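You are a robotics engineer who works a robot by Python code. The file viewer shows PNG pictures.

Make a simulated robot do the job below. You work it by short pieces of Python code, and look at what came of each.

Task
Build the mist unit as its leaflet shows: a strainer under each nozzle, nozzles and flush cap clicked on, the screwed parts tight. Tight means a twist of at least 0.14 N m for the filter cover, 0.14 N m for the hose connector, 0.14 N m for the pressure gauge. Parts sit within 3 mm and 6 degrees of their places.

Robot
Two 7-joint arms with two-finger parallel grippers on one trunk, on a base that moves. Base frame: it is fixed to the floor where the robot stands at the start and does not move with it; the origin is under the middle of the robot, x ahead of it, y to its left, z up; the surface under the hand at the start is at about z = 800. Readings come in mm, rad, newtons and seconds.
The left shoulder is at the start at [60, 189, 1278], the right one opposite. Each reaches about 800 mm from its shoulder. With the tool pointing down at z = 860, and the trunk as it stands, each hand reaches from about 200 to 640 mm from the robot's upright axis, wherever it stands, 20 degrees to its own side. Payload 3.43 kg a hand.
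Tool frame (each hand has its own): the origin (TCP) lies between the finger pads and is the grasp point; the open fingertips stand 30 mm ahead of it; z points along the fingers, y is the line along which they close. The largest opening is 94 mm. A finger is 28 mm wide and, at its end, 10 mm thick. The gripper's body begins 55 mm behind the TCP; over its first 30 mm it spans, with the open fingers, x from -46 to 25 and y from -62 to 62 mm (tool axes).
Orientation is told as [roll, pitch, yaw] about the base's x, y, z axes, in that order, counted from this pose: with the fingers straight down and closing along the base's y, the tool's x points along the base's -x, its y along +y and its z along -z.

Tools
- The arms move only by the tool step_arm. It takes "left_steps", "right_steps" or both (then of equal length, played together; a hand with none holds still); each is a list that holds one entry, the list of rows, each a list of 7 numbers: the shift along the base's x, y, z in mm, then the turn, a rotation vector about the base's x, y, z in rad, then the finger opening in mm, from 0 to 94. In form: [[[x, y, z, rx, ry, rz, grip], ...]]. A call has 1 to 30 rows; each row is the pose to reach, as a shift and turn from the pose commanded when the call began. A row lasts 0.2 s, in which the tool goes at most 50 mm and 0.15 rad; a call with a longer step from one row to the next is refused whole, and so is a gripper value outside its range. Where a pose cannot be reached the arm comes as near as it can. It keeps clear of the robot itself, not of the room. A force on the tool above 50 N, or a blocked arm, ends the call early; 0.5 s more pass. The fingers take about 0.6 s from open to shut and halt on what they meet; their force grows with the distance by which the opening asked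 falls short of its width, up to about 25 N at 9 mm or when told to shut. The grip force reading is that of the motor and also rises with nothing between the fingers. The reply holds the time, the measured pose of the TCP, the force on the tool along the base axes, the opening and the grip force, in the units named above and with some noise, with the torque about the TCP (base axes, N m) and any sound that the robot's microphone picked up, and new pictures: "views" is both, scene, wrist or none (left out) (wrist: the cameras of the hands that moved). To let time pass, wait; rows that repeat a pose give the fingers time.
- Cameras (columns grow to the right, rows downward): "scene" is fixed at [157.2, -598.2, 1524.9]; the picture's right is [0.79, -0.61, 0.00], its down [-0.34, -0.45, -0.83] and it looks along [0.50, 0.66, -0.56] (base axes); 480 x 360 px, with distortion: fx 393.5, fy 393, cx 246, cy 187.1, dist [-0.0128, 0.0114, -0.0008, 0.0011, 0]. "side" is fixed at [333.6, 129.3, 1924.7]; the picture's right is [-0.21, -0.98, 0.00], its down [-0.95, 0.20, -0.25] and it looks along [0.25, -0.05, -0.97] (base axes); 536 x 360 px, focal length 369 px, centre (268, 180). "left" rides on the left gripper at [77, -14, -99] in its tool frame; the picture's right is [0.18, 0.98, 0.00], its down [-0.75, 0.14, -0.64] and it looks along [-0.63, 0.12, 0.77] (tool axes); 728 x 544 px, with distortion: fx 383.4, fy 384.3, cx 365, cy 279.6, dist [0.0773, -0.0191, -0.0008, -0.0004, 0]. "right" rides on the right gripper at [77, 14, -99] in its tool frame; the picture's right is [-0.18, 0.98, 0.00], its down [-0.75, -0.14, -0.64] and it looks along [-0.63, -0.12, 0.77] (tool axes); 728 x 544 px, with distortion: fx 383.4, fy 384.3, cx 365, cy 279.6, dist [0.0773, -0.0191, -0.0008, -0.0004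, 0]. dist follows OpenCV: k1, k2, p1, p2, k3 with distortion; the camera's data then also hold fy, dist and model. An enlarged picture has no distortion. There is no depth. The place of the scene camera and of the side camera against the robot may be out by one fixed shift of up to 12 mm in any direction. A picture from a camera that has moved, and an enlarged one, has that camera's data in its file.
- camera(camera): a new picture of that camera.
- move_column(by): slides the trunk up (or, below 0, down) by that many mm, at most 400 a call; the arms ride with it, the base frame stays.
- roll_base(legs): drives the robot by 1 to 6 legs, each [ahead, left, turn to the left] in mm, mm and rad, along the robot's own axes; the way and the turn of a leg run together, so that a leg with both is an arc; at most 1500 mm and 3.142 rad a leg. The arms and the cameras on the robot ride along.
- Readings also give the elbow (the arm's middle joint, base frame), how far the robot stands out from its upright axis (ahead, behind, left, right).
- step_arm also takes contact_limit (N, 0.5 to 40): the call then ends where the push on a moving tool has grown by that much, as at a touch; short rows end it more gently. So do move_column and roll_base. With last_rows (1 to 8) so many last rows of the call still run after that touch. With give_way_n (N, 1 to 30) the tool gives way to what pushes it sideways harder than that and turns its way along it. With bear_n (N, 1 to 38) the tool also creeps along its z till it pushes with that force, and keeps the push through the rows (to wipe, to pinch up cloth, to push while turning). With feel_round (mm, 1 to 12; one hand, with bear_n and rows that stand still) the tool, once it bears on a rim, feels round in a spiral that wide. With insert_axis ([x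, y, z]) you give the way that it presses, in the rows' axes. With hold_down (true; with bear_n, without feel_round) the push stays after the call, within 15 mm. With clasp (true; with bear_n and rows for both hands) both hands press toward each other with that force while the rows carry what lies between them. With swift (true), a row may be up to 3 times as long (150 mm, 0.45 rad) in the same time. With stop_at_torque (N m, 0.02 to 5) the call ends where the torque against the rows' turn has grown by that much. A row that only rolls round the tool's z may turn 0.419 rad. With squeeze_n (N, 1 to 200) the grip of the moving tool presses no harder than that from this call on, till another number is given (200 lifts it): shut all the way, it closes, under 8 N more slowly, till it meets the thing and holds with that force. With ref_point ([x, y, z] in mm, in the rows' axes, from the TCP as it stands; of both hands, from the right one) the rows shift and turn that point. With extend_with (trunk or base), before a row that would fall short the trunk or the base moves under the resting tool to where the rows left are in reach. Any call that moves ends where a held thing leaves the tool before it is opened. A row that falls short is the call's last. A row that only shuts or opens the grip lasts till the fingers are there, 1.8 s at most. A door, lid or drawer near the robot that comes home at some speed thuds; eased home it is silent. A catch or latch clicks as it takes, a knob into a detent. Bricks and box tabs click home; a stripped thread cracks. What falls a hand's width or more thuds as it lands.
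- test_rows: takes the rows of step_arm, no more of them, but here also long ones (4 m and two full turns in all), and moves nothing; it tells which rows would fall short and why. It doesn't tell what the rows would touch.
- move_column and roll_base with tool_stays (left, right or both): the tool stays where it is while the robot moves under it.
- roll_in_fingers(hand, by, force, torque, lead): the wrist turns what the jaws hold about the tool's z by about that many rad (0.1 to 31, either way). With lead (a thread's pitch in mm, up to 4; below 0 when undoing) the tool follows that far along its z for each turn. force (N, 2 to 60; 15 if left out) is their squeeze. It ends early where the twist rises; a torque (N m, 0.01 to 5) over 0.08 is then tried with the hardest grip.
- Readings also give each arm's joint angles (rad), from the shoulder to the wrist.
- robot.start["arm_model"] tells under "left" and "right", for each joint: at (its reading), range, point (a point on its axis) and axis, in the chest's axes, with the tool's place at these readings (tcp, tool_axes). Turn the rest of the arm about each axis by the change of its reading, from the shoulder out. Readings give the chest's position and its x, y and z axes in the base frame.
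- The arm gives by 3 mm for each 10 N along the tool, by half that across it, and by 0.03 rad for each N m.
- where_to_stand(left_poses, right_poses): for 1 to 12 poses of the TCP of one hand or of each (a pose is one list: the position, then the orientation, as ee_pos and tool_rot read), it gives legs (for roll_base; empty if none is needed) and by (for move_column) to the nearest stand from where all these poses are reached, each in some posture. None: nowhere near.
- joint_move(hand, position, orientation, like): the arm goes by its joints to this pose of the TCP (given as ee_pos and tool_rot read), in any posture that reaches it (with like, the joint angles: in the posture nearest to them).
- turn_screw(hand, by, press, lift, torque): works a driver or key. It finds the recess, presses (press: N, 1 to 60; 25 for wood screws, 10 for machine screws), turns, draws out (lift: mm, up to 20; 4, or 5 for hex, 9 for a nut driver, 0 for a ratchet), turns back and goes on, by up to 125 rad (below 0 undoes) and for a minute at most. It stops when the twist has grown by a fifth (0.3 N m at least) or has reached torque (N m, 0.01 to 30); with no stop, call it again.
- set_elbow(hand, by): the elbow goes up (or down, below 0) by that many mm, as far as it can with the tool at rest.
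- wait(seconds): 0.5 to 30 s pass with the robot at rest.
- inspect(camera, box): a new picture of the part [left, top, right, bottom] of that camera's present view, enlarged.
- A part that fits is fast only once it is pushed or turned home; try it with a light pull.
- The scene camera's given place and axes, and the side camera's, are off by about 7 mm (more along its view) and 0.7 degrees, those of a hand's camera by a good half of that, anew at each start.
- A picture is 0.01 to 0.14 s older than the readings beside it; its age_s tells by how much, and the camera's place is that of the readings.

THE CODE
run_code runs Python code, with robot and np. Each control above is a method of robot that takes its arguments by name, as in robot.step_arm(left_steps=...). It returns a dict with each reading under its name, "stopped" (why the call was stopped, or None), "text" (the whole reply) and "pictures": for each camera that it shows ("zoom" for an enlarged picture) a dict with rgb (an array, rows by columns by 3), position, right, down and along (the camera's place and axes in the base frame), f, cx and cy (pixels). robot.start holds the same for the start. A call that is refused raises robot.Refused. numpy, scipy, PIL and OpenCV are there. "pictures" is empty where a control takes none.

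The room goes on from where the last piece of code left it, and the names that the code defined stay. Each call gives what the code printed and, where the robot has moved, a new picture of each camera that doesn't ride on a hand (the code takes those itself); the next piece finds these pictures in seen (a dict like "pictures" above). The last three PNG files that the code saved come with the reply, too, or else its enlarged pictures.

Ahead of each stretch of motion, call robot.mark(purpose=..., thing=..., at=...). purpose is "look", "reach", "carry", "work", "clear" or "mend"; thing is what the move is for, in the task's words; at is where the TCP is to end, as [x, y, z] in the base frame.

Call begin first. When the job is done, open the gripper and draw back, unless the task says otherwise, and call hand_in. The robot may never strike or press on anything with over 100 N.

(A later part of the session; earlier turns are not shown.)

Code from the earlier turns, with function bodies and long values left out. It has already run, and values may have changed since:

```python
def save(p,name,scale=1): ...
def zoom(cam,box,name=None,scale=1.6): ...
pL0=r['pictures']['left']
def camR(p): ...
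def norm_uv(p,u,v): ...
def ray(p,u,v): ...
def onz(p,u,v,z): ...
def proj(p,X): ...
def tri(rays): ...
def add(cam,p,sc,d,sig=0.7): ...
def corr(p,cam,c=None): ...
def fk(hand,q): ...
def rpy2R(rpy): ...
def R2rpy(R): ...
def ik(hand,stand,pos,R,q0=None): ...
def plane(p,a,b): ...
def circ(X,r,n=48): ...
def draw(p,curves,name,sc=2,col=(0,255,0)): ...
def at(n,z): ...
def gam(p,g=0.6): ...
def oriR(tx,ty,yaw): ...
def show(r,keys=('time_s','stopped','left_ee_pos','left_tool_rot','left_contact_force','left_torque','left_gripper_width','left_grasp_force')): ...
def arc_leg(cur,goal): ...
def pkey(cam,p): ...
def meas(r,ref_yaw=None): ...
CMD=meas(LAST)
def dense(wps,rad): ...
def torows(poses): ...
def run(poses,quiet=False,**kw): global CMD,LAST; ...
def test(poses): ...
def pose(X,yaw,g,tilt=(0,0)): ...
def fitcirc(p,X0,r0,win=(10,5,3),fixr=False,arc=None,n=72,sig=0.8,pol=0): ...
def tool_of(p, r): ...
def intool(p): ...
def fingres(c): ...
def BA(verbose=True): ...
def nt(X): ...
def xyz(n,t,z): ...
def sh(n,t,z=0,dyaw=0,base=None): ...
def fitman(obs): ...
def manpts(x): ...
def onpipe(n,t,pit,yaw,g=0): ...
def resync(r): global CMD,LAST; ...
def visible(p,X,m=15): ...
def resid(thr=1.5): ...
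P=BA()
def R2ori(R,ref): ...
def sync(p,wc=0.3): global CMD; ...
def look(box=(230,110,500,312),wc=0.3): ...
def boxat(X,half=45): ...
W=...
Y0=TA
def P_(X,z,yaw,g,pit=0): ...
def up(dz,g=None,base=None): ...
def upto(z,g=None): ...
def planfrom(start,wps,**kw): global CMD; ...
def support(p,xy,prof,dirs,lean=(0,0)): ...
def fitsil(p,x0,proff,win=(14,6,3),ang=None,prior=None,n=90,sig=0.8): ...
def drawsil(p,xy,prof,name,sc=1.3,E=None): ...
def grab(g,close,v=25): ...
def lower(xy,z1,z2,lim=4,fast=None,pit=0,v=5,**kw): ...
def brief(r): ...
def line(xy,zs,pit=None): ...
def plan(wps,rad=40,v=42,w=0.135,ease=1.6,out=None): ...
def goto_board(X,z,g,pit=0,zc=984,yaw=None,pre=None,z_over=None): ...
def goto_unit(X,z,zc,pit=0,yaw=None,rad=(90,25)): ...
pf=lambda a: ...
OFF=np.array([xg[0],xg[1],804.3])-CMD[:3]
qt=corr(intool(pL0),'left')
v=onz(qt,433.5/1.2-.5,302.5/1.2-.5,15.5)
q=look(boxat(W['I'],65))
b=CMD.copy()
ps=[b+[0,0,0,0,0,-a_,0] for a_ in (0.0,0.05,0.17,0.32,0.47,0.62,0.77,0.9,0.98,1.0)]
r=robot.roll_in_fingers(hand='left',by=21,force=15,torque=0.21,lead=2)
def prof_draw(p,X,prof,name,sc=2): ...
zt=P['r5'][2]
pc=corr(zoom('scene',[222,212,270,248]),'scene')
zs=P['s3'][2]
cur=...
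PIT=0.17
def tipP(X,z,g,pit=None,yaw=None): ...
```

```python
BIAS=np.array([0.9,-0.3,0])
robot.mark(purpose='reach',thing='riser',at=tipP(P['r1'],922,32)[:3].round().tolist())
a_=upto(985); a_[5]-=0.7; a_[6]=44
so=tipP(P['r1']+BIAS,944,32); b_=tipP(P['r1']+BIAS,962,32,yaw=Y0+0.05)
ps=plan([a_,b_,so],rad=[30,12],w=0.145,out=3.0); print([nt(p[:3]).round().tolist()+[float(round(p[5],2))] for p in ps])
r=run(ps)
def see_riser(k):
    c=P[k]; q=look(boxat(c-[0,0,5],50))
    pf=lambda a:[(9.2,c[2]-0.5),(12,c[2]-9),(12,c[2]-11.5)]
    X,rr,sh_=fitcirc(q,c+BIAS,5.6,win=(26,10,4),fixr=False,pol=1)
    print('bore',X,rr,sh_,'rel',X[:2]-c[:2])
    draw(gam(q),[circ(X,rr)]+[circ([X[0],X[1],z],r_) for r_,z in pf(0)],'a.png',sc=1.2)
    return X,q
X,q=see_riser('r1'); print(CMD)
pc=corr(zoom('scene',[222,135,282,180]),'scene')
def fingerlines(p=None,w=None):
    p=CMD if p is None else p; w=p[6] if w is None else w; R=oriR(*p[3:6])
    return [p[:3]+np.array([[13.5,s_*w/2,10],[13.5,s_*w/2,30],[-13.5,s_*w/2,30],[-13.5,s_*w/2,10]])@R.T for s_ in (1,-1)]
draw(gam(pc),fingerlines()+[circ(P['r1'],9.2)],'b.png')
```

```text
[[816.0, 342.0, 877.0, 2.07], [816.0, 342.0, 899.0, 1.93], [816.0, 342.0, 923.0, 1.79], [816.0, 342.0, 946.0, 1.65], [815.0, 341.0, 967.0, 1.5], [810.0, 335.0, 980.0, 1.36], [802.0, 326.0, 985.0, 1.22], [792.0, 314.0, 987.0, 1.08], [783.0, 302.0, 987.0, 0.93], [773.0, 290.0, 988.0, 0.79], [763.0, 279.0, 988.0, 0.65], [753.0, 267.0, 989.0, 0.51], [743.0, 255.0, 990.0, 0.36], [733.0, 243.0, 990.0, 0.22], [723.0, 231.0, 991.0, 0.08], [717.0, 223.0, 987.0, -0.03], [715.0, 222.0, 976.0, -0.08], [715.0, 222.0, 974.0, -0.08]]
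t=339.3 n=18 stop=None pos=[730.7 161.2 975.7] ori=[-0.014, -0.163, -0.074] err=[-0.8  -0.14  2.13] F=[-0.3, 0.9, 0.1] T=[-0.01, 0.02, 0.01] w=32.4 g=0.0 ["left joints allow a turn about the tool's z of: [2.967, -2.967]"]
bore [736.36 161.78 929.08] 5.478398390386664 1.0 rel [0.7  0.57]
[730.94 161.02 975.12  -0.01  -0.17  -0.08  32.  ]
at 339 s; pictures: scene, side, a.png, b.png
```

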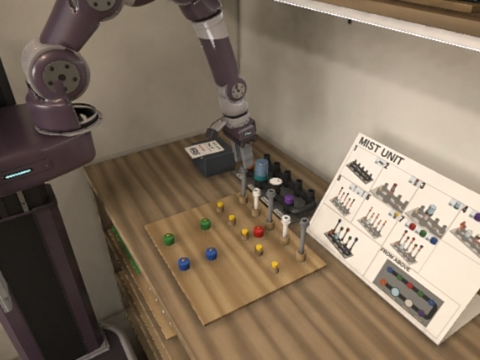

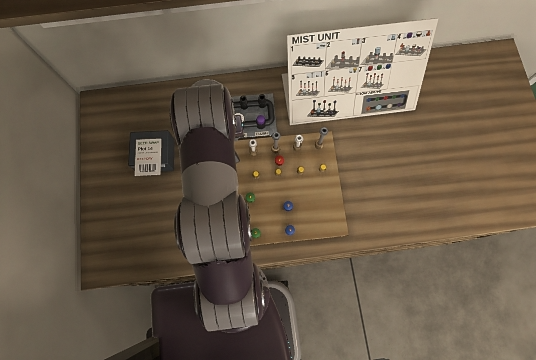

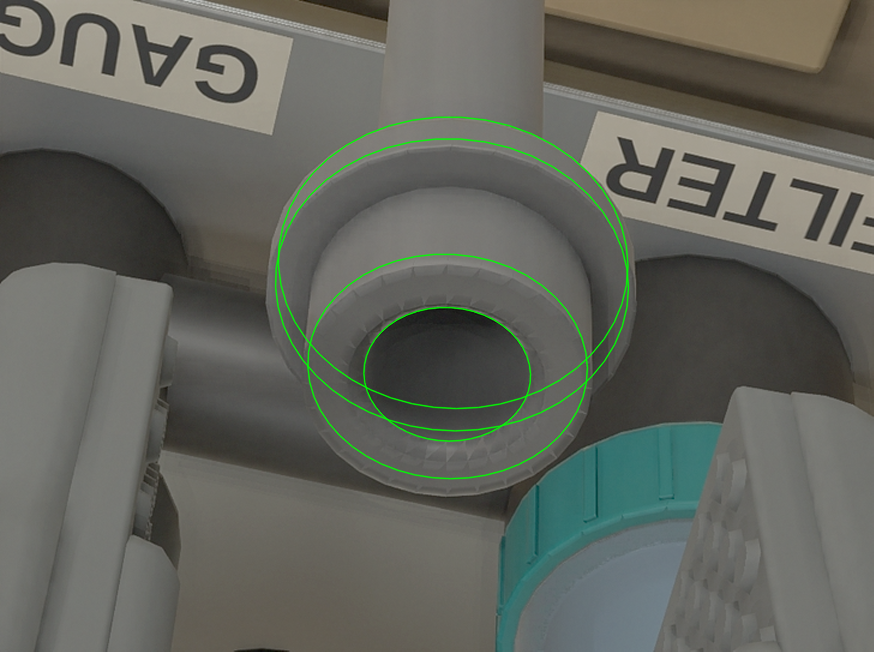

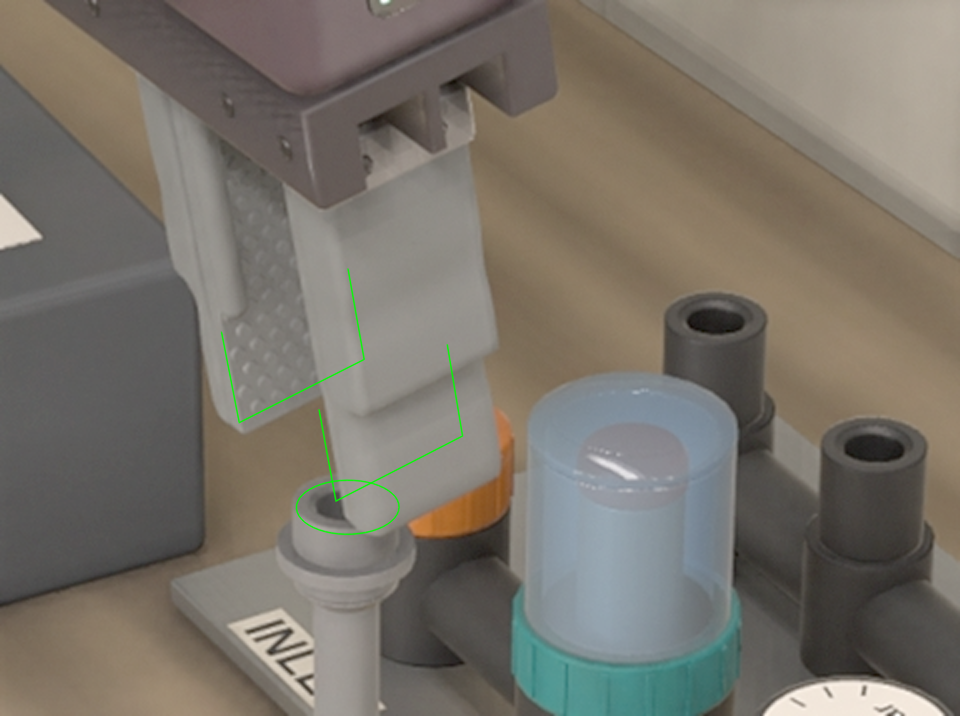

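```python
def chk(box,tool,w,uv,corner):
    p=corr(zoom('scene',box),'scene'); R=oriR(*tool[3:6]); X=np.array(tool[:3])+R@np.array([corner[0]*13.5,corner[1]*w/2,30])
    e=(np.array(uv)+.5)/2-.5-proj(p,X)[0]; dep=(X-p['position'])@p['along']; print('err mm (right, down)',e*dep/p['f'])
chk([268,175,316,211],[814.4,48.5,870.3,0.002,-0.001,-0.083],25.5,(303,503),(1,1))
chk([228,135,288,180],[841.64,272.92,898.59,0,0.003,1.2],32.5,(286,425),(1,1))
chk([250,160,306,202],[822.9,120.1,882.6,0,0.007,0.035],60,(263,396),(1,1))
chk([235,150,295,195],[833.5,200.1,894.9,-0.005,0.002,0.057],60.4,(272,281),(1,1))
chk([222,135,282,180],CMD,32.4,(244,431),(1,1))
c=P['r1']
pf=lambda a:[(a[0],c[2]-0.6),(a[1],c[2]-a[2]),(a[1],c[2]-a[2]-2)]
x,sh_,E=fitsil(q,[X[0]+1.2,X[1]+0.1,9.5,12.5,9],pf,win=(8,4,3),ang=[(45,135),(170,230),(310,370)],prior=[0.3,0.3,1]); print(x,sh_)
drawsil(q,x,pf(x[2:])+[(x[2],c[2]-x[4]),(5.5,c[2]-1.3)],'a.png')
```

```text
err mm (right, down) [1.08 1.66]
err mm (right, down) [1.84 3.38]
err mm (right, down) [0.33 3.24]
err mm (right, down) [1.29 2.88]
err mm (right, down) [1.05 1.68]
[737.62 161.86   9.62  12.68  10.15] 0.9622641509433962
at 339 s; pictures: a.png
```

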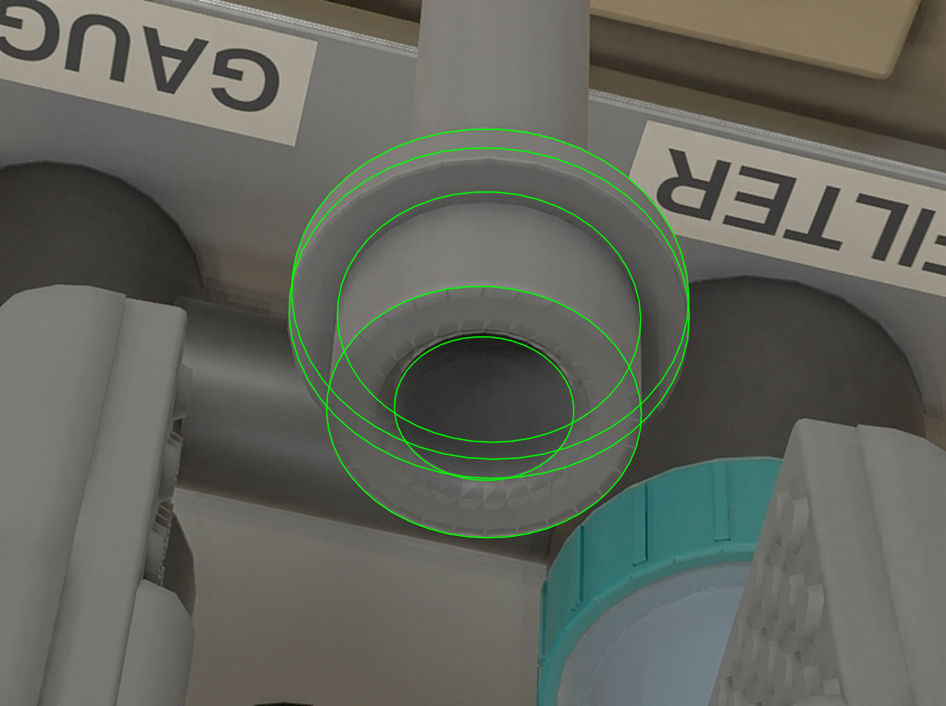

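```python
FT=np.array([-1.7,0,33.0])
def tipP(X,z,g,pit=None,yaw=None):
    pit=PIT if pit is None else pit; yaw=Y0 if yaw is None else yaw
    p=P_(X,z,yaw,g,pit); p[:3]-=oriR(*p[3:6])@FT; return p
def tipnow(): return CMD[:3]+oriR(*CMD[3:6])@FT
def fingerlines(p=None,w=None):
    p=CMD if p is None else p; w=p[6] if w is None else w; R=oriR(*p[3:6])
    return [p[:3]+(FT+np.array([[13.5,s_*w/2,-20],[13.5,s_*w/2,0],[-13.5,s_*w/2,0],[-13.5,s_*w/2,-20]]))@R.T for s_ in (1,-1)]
print('tip now',tipnow())
r=grab(tipP(x[:2],923.0,30),0,v=12)
qg=look(boxat([[x[0],x[1],920]],60),wc=0.3); print('tip',tipnow())
drawsil(qg,x,pf(x[2:]),'a.png',1.1)
pc=corr(zoom('scene',[228,150,268,180]),'scene'); draw(gam(pc),fingerlines(w=20),'b.png')
```

```text
tip now [738.05 160.43 942.86]
t=340.9 n=6 stop=None pos=[729.9 164.2 956.8] ori=[-0.012, -0.174, -0.085] err=[-0.49  1.74  1.56] F=[0.3, -0.2, 4.7] T=[-0.03, 0.07, -0.01] w=18.1 g=25.5 ['left_mean force: [-0.07, -0.33, 1.71]', "left joints allow a turn about the tool's z of: [2.967, -2.967]"]
tip [737.65 162.62 924.  ]
at 341 s; pictures: scene, side, a.png, b.png
```

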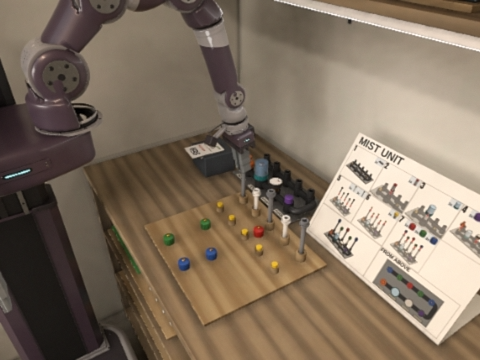

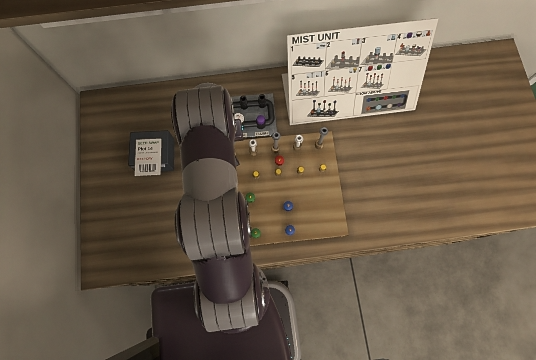

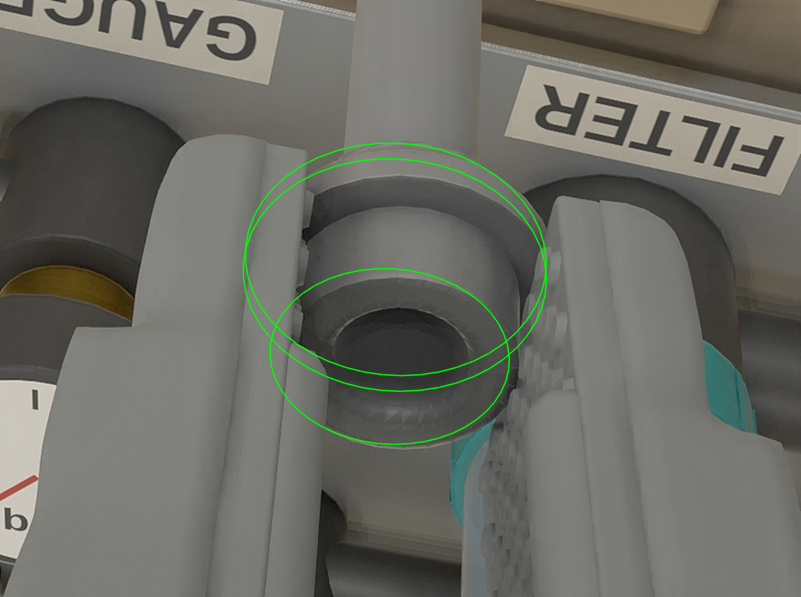

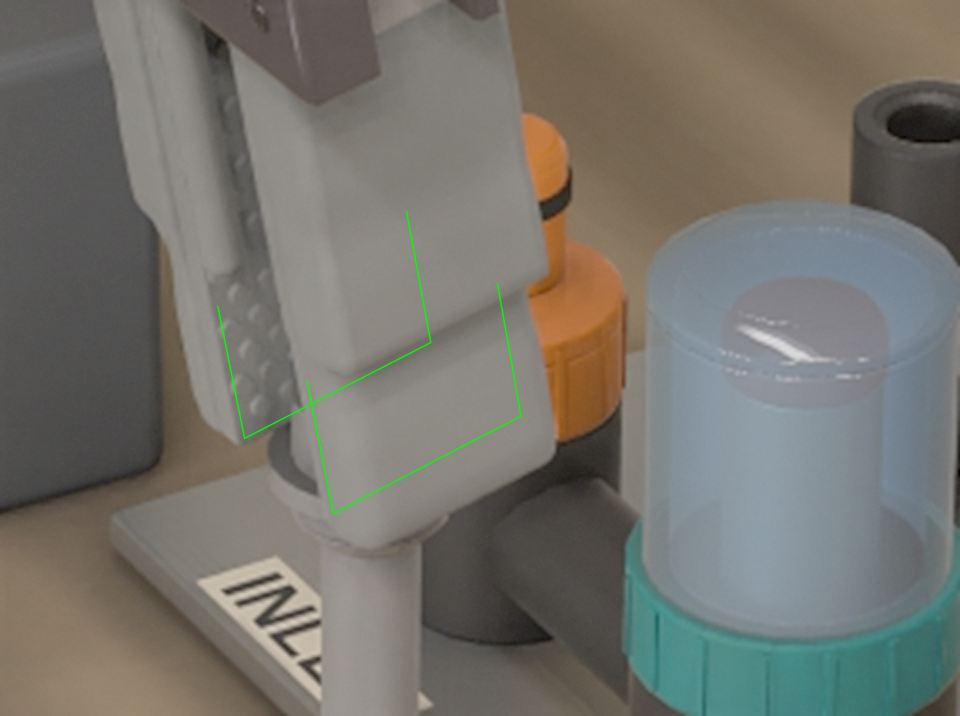

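```python
BIAS=np.array([1.0,-0.2,0])
def carry_riser(rk,K):
    global DZ,LEN
    t0=tipnow(); DZ=t0[2]-804.2; LEN=P[rk][2]-804.2
    zc=904+DZ; tgt=W[K]+BIAS
    wp=[tipP(t0,zc,0),tipP(tgt,zc,0),tipP(tgt,868.5+DZ,0)]
    wp[0][3:6]=CMD[3:6]
    ps=plan(wp,rad=[45,22],v=36,out=3.6)
    print([nt(p[:3]+oriR(*p[3:6])@FT-[0,0,DZ]).round().tolist() for p in ps])
    robot.mark(purpose='carry',thing='riser',at=tipP(tgt,836+DZ,0)[:3].round().tolist())
    return run(ps)
def see_socket(K,name='a.png'):
    t=tipnow(); zb_=t[2]-DZ
    q=look(boxat([W[K],[t[0],t[1],zb_+15]],36)); t=tipnow(); zb_=t[2]-DZ
    X,rr,sh_=fitcirc(q,W[K]+BIAS,11,win=(16,6,3),arc=(np.radians(60),np.radians(290))); print('socket',X,rr,sh_,X-W[K])
    xb,s2,E=fitsil(q,[t[0],t[1]],lambda a:[(6,zb_+1),(6,zb_+25)],win=(16,6,3),ang=[(175,366)]); print('tip end',xb,s2,'vs fingers',xb-t[:2],'socket-end',X[:2]-xb)
    draw(gam(q),[circ(X,rr),circ([*xb,zb_+1],6),circ([*xb,zb_+25],6)],name,sc=1.2)
    return X,xb,zb_,q
r=carry_riser('r1','K1')
X,xb,zb_,q=see_socket('K1')
pc=corr(zoom('scene',[248,138,288,168]),'scene'); draw(gam(pc),[circ(W['K1'],11),circ([*(xb-X[:2]+W['K1'][:2]),zb_],6)],'b.png')
```

```text
[[721.0, 224.0, 815.0], [721.0, 224.0, 848.0], [725.0, 226.0, 882.0], [746.0, 241.0, 903.0], [774.0, 262.0, 904.0], [803.0, 282.0, 904.0], [831.0, 302.0, 904.0], [859.0, 322.0, 904.0], [885.0, 341.0, 898.0], [889.0, 344.0, 880.0], [889.0, 344.0, 870.0], [889.0, 344.0, 868.0]]
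t=343.6 n=12 stop=None pos=[ 909.1  269.2 1019.5] ori=[-0.014, -0.168, -0.085] err=[ 1.18  0.04 -1.04] F=[0.9, 0.5, 0.5] T=[0.0, 0.0, -0.03] w=18.1 g=24.9 ["left joints allow a turn about the tool's z of: [2.618, -3.142]"]
socket [914.68 268.64 856.45] 10.948394208163277 0.8472222222222222 [ 0.53 -0.11  0.  ]
tip end [914.52 267.5 ] 1.0 vs fingers [-1.3  -0.62] socket-end [0.16 1.14]
at 344 s; pictures: scene, side, a.png, b.png
```

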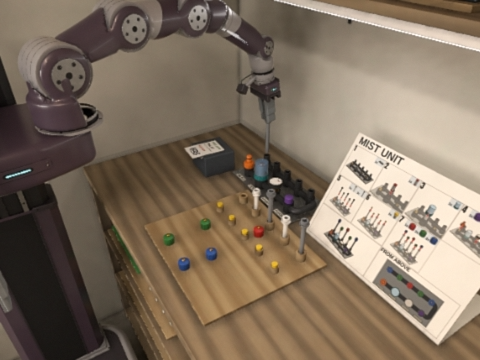

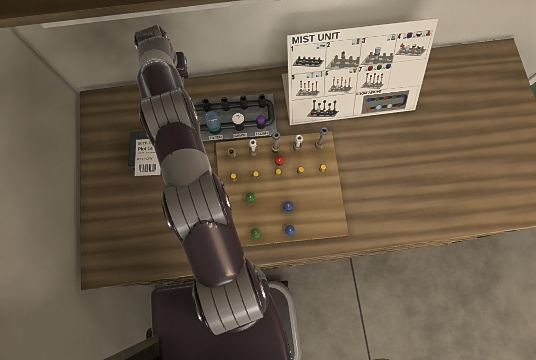

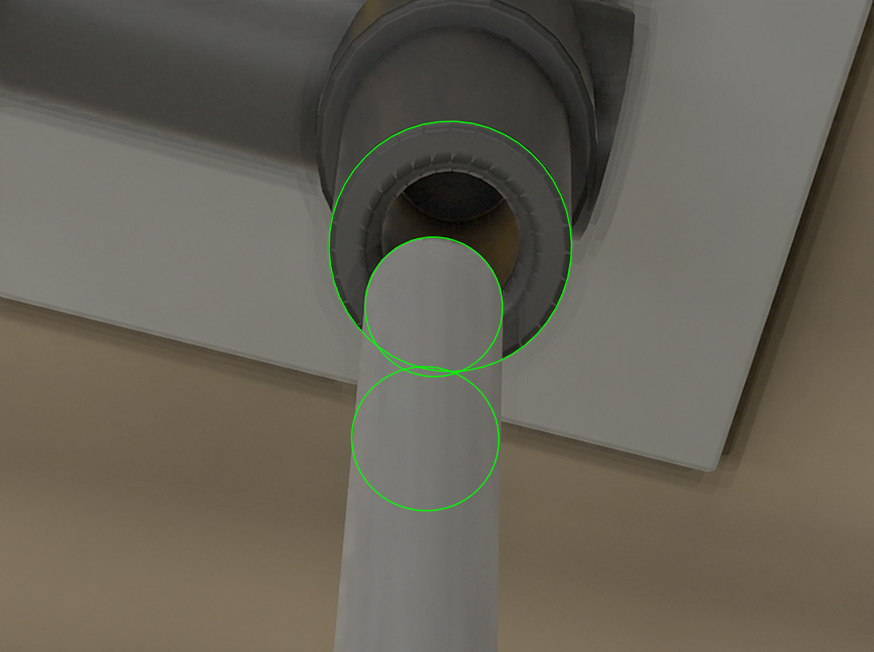

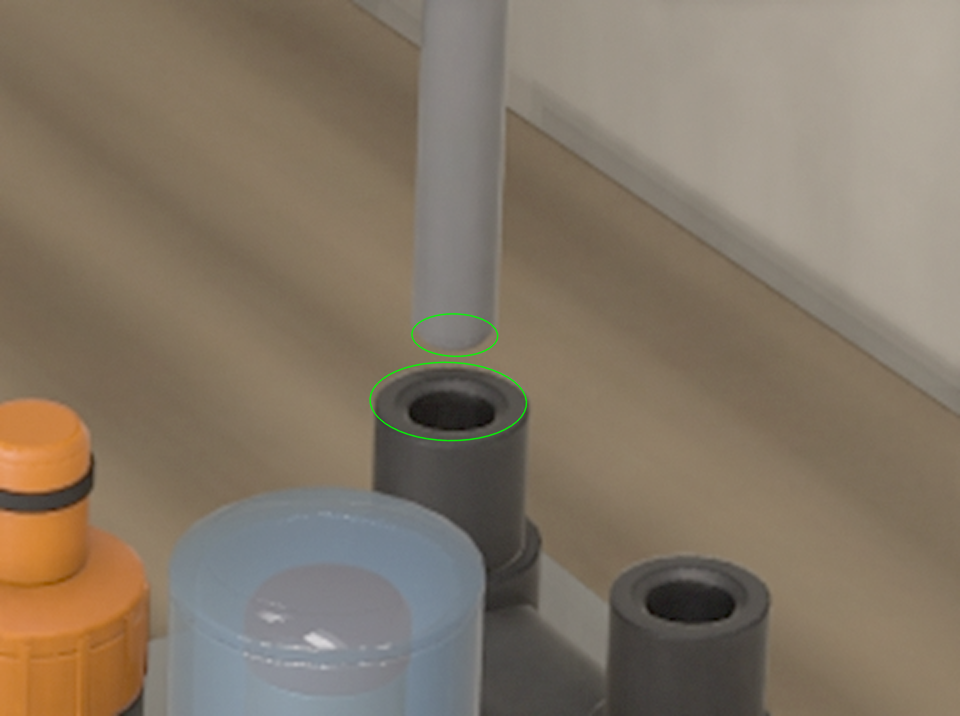

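```python
def down(dxy,dzs,**kw):
    b=CMD.copy(); return run([b+[dxy[0],dxy[1],-d,0,0,0,0] for d in dzs],**kw)
d0=zb_-856.5
r=down(X[:2]-xb+[0.3,0],[3,7,d0,d0+3.5,d0+7,d0+11,d0+14.5,d0+17.5,d0+20,d0+22,d0+24,d0+26,d0+28,d0+30],contact_limit=5)
print('depth',856.5-(tipnow()[2]-DZ))
save(gam(zoom('scene',[228,100,308,170])),'b.png',2)
```

```text
t=346.8 n=14 stop=stopped in row 13 (left hand): the force on the tool changed by as much as was asked; the commanded pose now lies on the row's line, as far along as the tool got pos=[909.  268.9 986. ] ori=[-0.012, -0.169, -0.085] err=[-0.07 -0.97  7.46] F=[0.5, 0.6, 1.0] T=[0.02, -0.04, 0.0] w=18.1 g=25.2 ["left joints allow a turn about the tool's z of: [2.618, -3.142]", "stopped in row 13 (left hand): the force on the tool changed by as much as was asked; the commanded pose now lies on the row's line, as far along as the tool got"]
depth 22.5450121354869
at 347 s; pictures: scene, side, b.png
```

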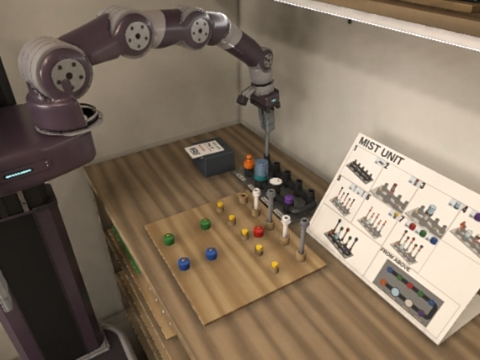

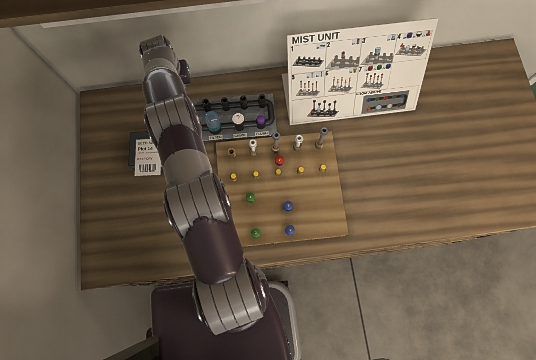

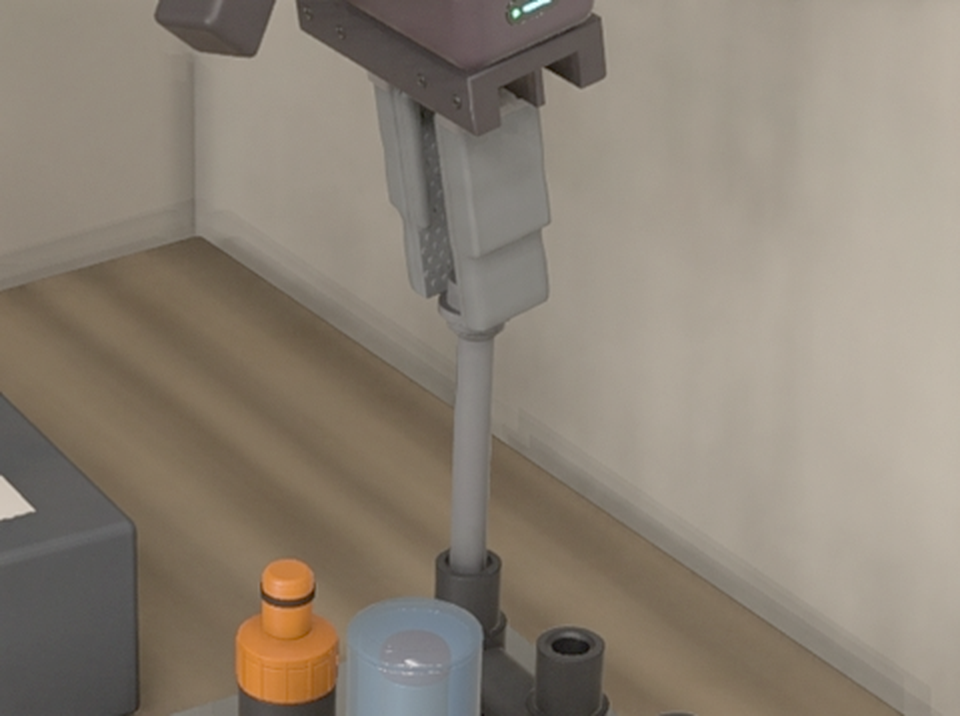

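```python
robot.mark(purpose='work',thing='riser',at=CMD[:3].round().tolist())
z0=r['left_ee_pos'][2]
r=down([0,0],[2,4,6,6,6]); z1=r['left_ee_pos'][2]
r=down([0,0],[-3,-6,-8,-8,-8]); print(z0,z1,r['left_ee_pos'][2])
```

```text
t=347.8 n=5 stop=None pos=[909.  268.8 985.9] ori=[-0.012, -0.174, -0.086] err=[ 0.  -0.1  5.9] F=[-1.1, -0.7, 11.9] T=[0.0, 0.03, 0.0] w=18.1 g=25.4 ['left_mean force: [-0.7, 0.35, 11.85]', "left joints allow a turn about the tool's z of: [2.618, -3.142]"]
t=349.0 n=5 stop=None pos=[908.9 270.7 988.3] ori=[-0.013, -0.169, -0.085] err=[-0.1  1.8  0.3] F=[0.2, 0.0, -0.3] T=[0.01, 0.0, 0.0] w=18.1 g=25.3 ['left_mean force: [-0.09, -0.55, -0.5]', "left joints allow a turn about the tool's z of: [2.618, -3.142]"]
986.0 985.9 988.3
at 349 s; pictures: scene, side
```

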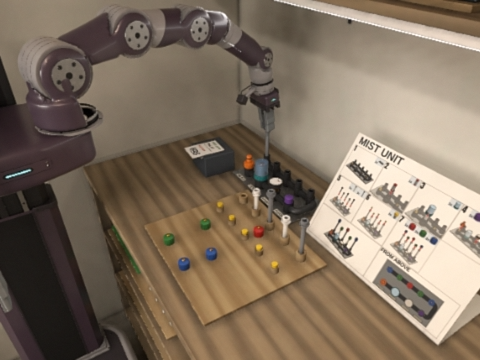

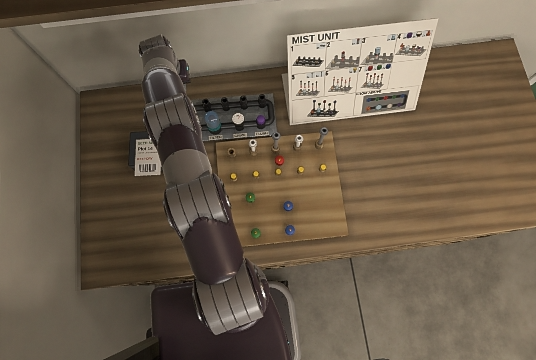

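```python
cur=[circ([X[0],X[1],856.5-d],6.2) for d in (1.5,22.5,26,30)]
im=gam(q,0.45)
qq=dict(im); x0,y0=300,110; qq['rgb']=im['rgb'][y0:y0+130,x0:x0+160]; qq['cx']=q['cx']-x0; qq['cy']=q['cy']-y0
draw(qq,[c_[(np.arange(48)<8)|(np.arange(48)>39)][np.r_[8:16,0:8]] for c_ in cur],'a.png',sc=6)
```

```text
at 349 s; pictures: a.png
```

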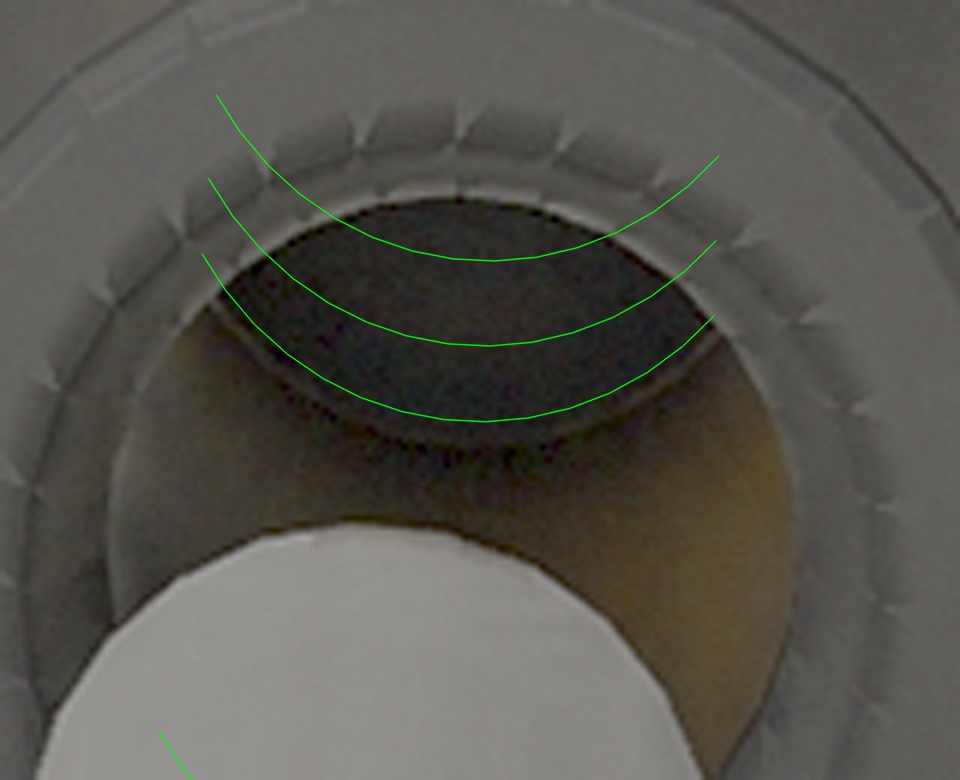

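```python
r=down([0,0],[2,5,8,11,11,11])
r=down([0,0],[-4,-8,-10.5,-10.5,-10.5])
```

```text
t=350.2 n=6 stop=None pos=[910.2 271.1 985.5] ori=[-0.017, -0.175, -0.086] err=[1.2 2.2 8.5] F=[-0.8, -0.8, 16.7] T=[-0.12, 0.09, 0.03] w=18.1 g=25.2 ['left_mean force: [-0.83, -0.13, 15.76]', "left joints allow a turn about the tool's z of: [2.618, -3.142]"]
t=351.3 n=5 stop=None pos=[910.5 270.7 987.6] ori=[-0.015, -0.171, -0.085] err=[1.5 1.8 0.1] F=[0.1, 0.1, 0.6] T=[0.01, -0.07, 0.01] w=17.9 g=24.9 ['left_mean force: [0.24, -0.26, -0.43]', "left joints allow a turn about the tool's z of: [2.618, -3.142]"]
at 351 s; pictures: scene, side
```

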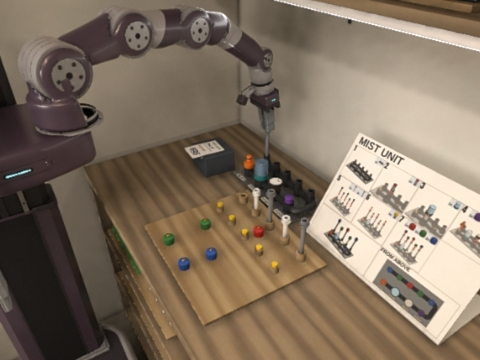

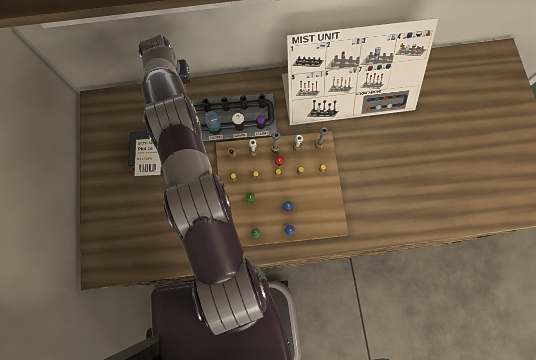

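```python
PF_R=lambda zt:(lambda a:[(a[0],zt-0.6),(12.6,zt-9.3),(12.6,zt-11.5)])
def leave_to(X,ztip,g,zup,pre_dz=0,gopen=30,zover=None,via=None):
    """open, rise to tip height zup, go over to X and stop with the tips at ztip"""
    pre=[]
    if pre_dz: pre.append(up(pre_dz))
    o=up(pre_dz,gopen); pre.append(o); t0=o[:3]+oriR(*o[3:6])@FT
    a_=tipP(t0,zup,gopen); zo=ztip+32 if zover is None else zover
    wp=[a_]+([] if via is None else [tipP(v,v[2],g) for v in via])+[tipP(X,zo,g),tipP(X,ztip,g)]
    ps=np.vstack([pre,planfrom(o,wp,rad=[14]+[45]*(len(wp)-3)+[18],out=3.4)])
    print([nt(p[:3]+oriR(*p[3:6])@FT).round().tolist() for p in ps])
    return run(ps)
def see_riser(k):
    c=P[k]; q=look(boxat(c-[0,0,5],50))
    X,rr,sh_=fitcirc(q,c+BIAS+[0.7,0,-1.3],5.5,win=(26,10,4),fixr=False,pol=1)
    pf=PF_R(c[2]); x,s2,E=fitsil(q,[X[0],X[1],9.6],pf,win=(8,4,3),ang=[(45,135),(170,230),(310,370)],prior=[0.1])
    print('bore',X,round(rr,2),sh_,'outline',x,s2,'rel world',x[:2]-c[:2],'tip',tipnow())
    drawsil(q,x,pf(x[2:])+[(5.5,c[2]-1.3)],'a.png',1.0)
    return x,(s2>0.8 and np.linalg.norm(x[:2]-X[:2])<1 and np.linalg.norm(x[:2]-c[:2])<4)
robot.mark(purpose='reach',thing='riser',at=tipP(P['r2'],882,30)[:3].round().tolist())
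r=leave_to(P['r2']+[1.7,0,0],902,30,980,pre_dz=-2)
x,ok=see_riser('r2'); print(ok)
pc=corr(zoom('scene',[228,110,298,162]),'scene'); draw(gam(pc),[circ([*W['K1'][:2],959.3],9.5)],'b.png')
```

```text
[[891.0, 344.0, 953.0], [891.0, 344.0, 953.0], [891.0, 344.0, 965.0], [873.0, 325.0, 975.0], [849.0, 297.0, 969.0], [824.0, 270.0, 962.0], [799.0, 242.0, 956.0], [775.0, 215.0, 949.0], [750.0, 187.0, 942.0], [726.0, 160.0, 935.0], [719.0, 153.0, 915.0], [719.0, 153.0, 904.0], [719.0, 153.0, 902.0]]
t=355.0 n=13 stop=None pos=[720.8  94.4 934. ] ori=[-0.02, -0.166, -0.084] err=[-0.92  1.91 -0.24] F=[1.0, -0.8, -0.4] T=[0.0, -0.02, 0.0] w=30.1 g=0.1 ["left joints allow a turn about the tool's z of: [5.061, -2.618]"]
bore [729.98  91.6  888.1 ] 5.56 0.9583333333333334 outline [729.59  91.59  10.17] 0.9056603773584906 rel world [ 2.34 -0.29] tip [728.19  93.14 901.92]
True
at 355 s; pictures: scene, side, a.png, b.png
```

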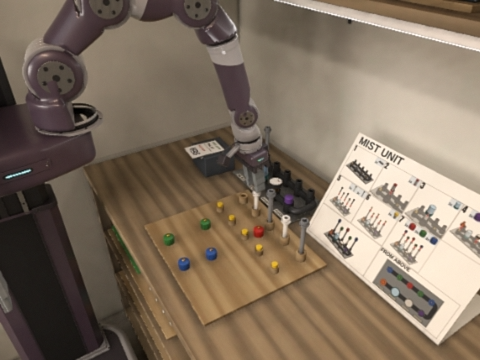

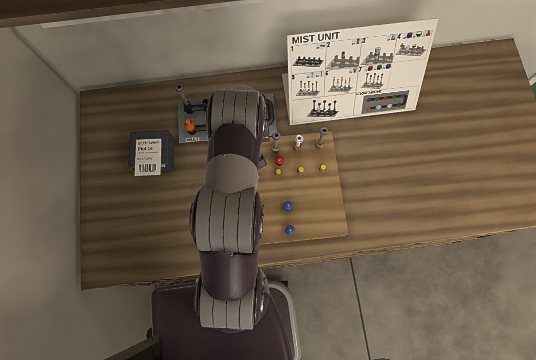

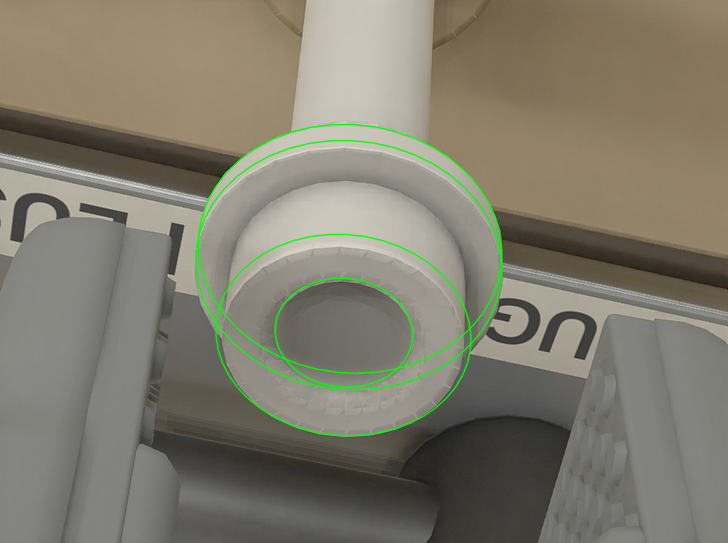

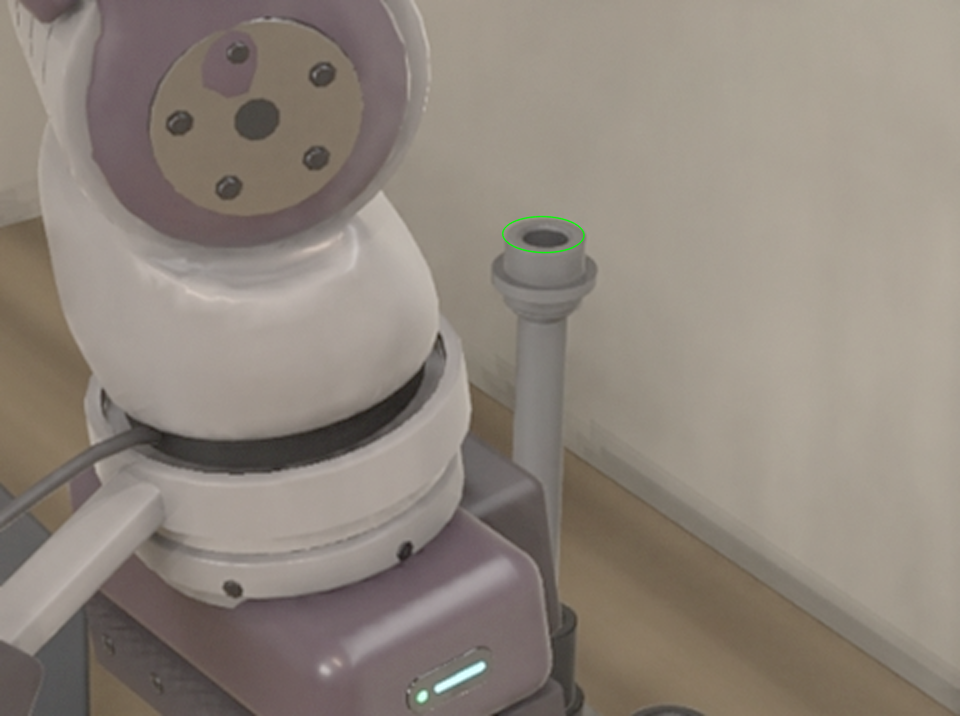

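```python
def pick_riser(rk,xy):
    t=tipnow(); c=np.array(xy[:2]); c=t[:2]+0.8*(c-t[:2])
    r=grab(tipP(c,P[rk][2]-6.6,30),0,v=12)
    q=look(boxat([[c[0],c[1],P[rk][2]-8]],60),wc=0.4); print('tip',tipnow(),'grip depth',P[rk][2]-tipnow()[2])
    return 16.5<r['left_gripper_width']<20,q
ok,qg=pick_riser('r2',[730.0,91.6])
if ok:
    r=carry_riser('r2','K2'); X,xb,zb_,q=see_socket('K2')
else: save(gam(qg),'a.png')
```

```text
t=356.7 n=6 stop=None pos=[722.1  93.5 914.6] ori=[-0.013, -0.168, -0.085] err=[-0.3   0.98 -0.44] F=[0.2, -0.6, 0.6] T=[-0.02, 0.03, -0.01] w=22.4 g=24.9 ['left_mean force: [-0.1, -0.18, 0.11]', "left joints allow a turn about the tool's z of: [5.411, -2.618]"]
tip [729.34  92.28 882.59] grip depth 6.817983962636049
at 357 s; pictures: scene, side, a.png
```

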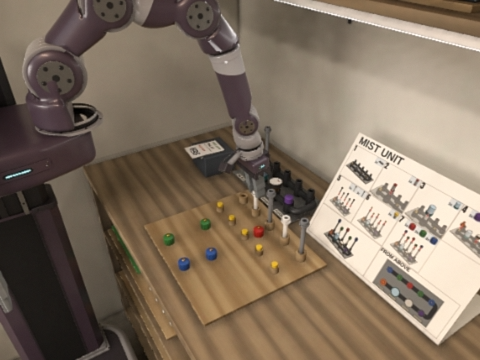

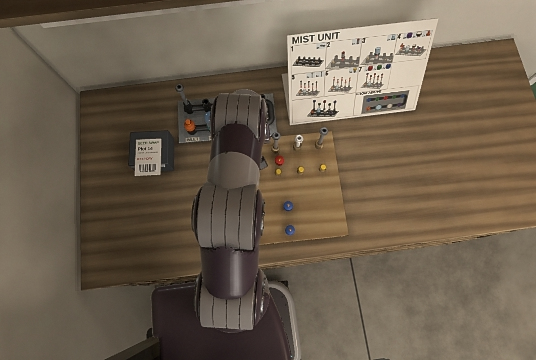

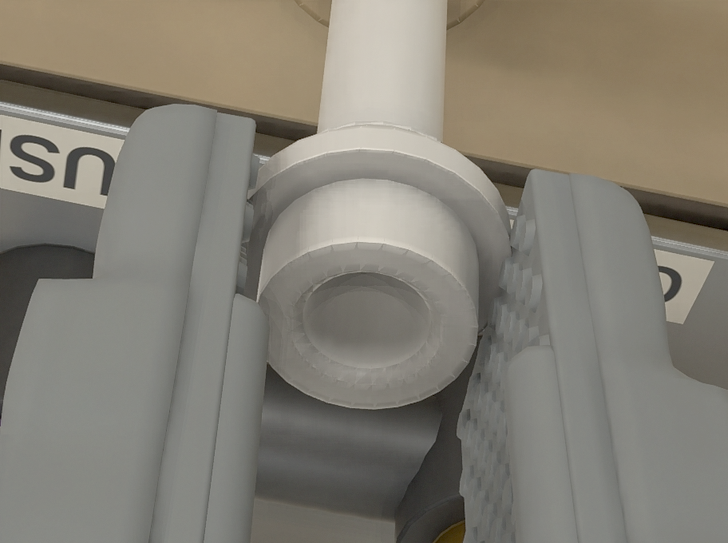

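```python
robot.mark(purpose='mend',thing='riser',at=up(1.7)[:3].round().tolist())
r=run([up(0,28),up(1.7,28),up(1.7,28),up(1.7,0)])
qg=look(boxat([[x[0],x[1],881]],60),wc=0.4); print('tip',tipnow(),'grip depth',P['r2'][2]-tipnow()[2])
ok=16.5<r['left_gripper_width']<20
if ok:
    r=carry_riser('r2','K2'); X,xb,zb_,q=see_socket('K2')
else: save(gam(qg),'a.png')
```

```text
t=358.4 n=4 stop=None pos=[722.   92.9 917.8] ori=[-0.015, -0.168, -0.085] err=[-0.14  0.04  1.27] F=[-1.2, 0.6, 2.8] T=[0.01, 0.04, -0.01] w=16.8 g=24.5 ['left_mean force: [-0.26, -0.06, 1.33]', "left joints allow a turn about the tool's z of: [5.411, -2.618]"]
tip [729.69  92.27 884.88] grip depth 4.51940879121355
[[719.0, 153.0, 815.0], [719.0, 153.0, 848.0], [723.0, 156.0, 883.0], [745.0, 173.0, 903.0], [773.0, 195.0, 904.0], [801.0, 217.0, 904.0], [829.0, 239.0, 904.0], [856.0, 260.0, 904.0], [882.0, 281.0, 899.0], [887.0, 284.0, 880.0], [887.0, 284.0, 870.0], [887.0, 284.0, 868.0]]
t=361.1 n=12 stop=None pos=[899.8 211.1 978.9] ori=[-0.015, -0.168, -0.085] err=[-0.47  1.46 -2.52] F=[0.4, 0.7, -1.2] T=[-0.01, -0.02, -0.01] w=16.7 g=24.8 ["left joints allow a turn about the tool's z of: [2.793, -3.142]"]
socket [908.51 209.71 856.5 ] 10.990688677449754 0.9305555555555556 [2.01 0.48 0.  ]
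tip end [906.5  210.45] 0.9791666666666666 vs fingers [-0.91  0.36] socket-end [ 2.01 -0.74]
at 361 s; pictures: scene, side, a.png
```

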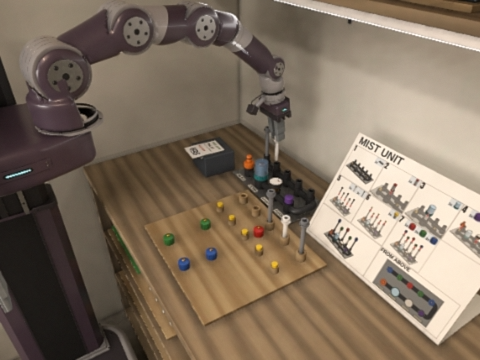

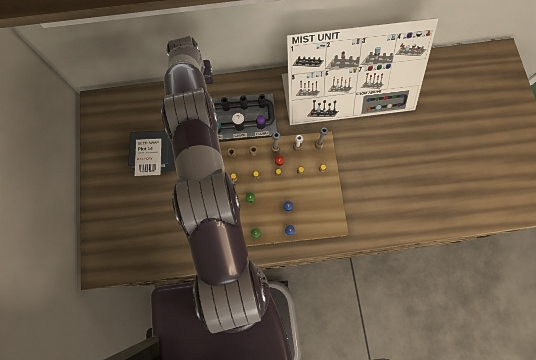

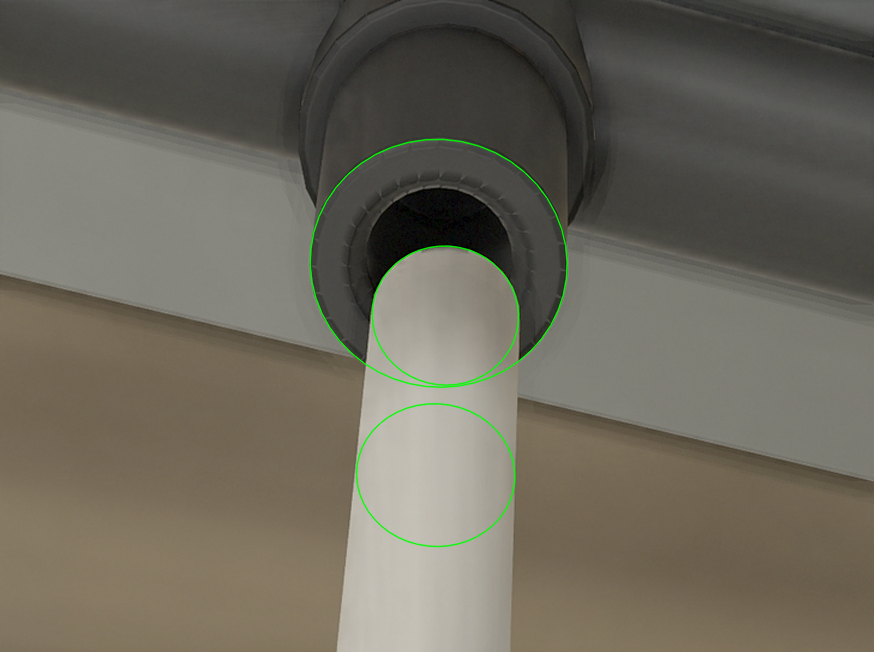

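```python
def insert_riser(X,xb,zb_,gain=0.85):
    d0=zb_-856.5
    r=down(gain*(X[:2]-xb)+[0.3,0],[3,7,d0,d0+3.5,d0+7.5,d0+12,d0+16,d0+19,d0+21.5,d0+23.5,d0+25.5,d0+27.5,d0+29.5,d0+31.5],contact_limit=6)
    dep=856.5-(tipnow()[2]-DZ); print('depth',dep); return dep
dep=insert_riser(X,xb,zb_)
if dep>20:
    robot.mark(purpose='reach',thing='riser',at=tipP(P['r3'],914,36)[:3].round().tolist())
    r=leave_to(P['r3']+[1.7,0,0],942,36,950,zover=962)
    x,ok=see_riser('r3'); print(ok)
pc=corr(zoom('scene',[228,110,298,162]),'scene'); draw(gam(pc),[circ([*W['K1'][:2],959.3],9.5),circ([*W['K2'][:2],919.5],9.5)],'b.png')
```

```text
t=364.2 n=14 stop=stopped in row 13 (left hand): the force on the tool changed by as much as was asked; the commanded pose now lies on the row's line, as far along as the tool got pos=[902.7 210.6 945. ] ori=[-0.016, -0.167, -0.083] err=[0.5  0.5  7.08] F=[-0.8, -0.6, 1.5] T=[-0.04, -0.02, 0.01] w=16.7 g=25.5 ["left joints allow a turn about the tool's z of: [2.793, -3.142]", "stopped in row 13 (left hand): the force on the tool changed by as much as was asked; the commanded pose now lies on the row's line, as far along as the tool got"]
depth 24.435369776163043
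[[889.0, 285.0, 913.0], [889.0, 285.0, 925.0], [879.0, 274.0, 951.0], [855.0, 245.0, 952.0], [831.0, 216.0, 954.0], [806.0, 187.0, 956.0], [782.0, 159.0, 957.0], [757.0, 130.0, 959.0], [733.0, 101.0, 961.0], [719.0, 85.0, 955.0], [717.0, 83.0, 944.0], [717.0, 83.0, 942.0]]
t=367.3 n=12 stop=None pos=[714.7  20.8 973.3] ori=[-0.007, -0.173, -0.08] err=[ 0.45 -2.14 -0.94] F=[-0.3, -0.3, 0.7] T=[-0.01, 0.0, 0.0] w=36.0 g=0.1 ["left joints allow a turn about the tool's z of: [3.84, -2.443]"]
bore [721.39  23.57 927.78] 5.51 1.0 outline [721.16  23.54   9.98] 0.9433962264150944 rel world [1.37 1.21] tip [721.59  20.79 941.79]
True
at 367 s; pictures: scene, side, a.png, b.png
```

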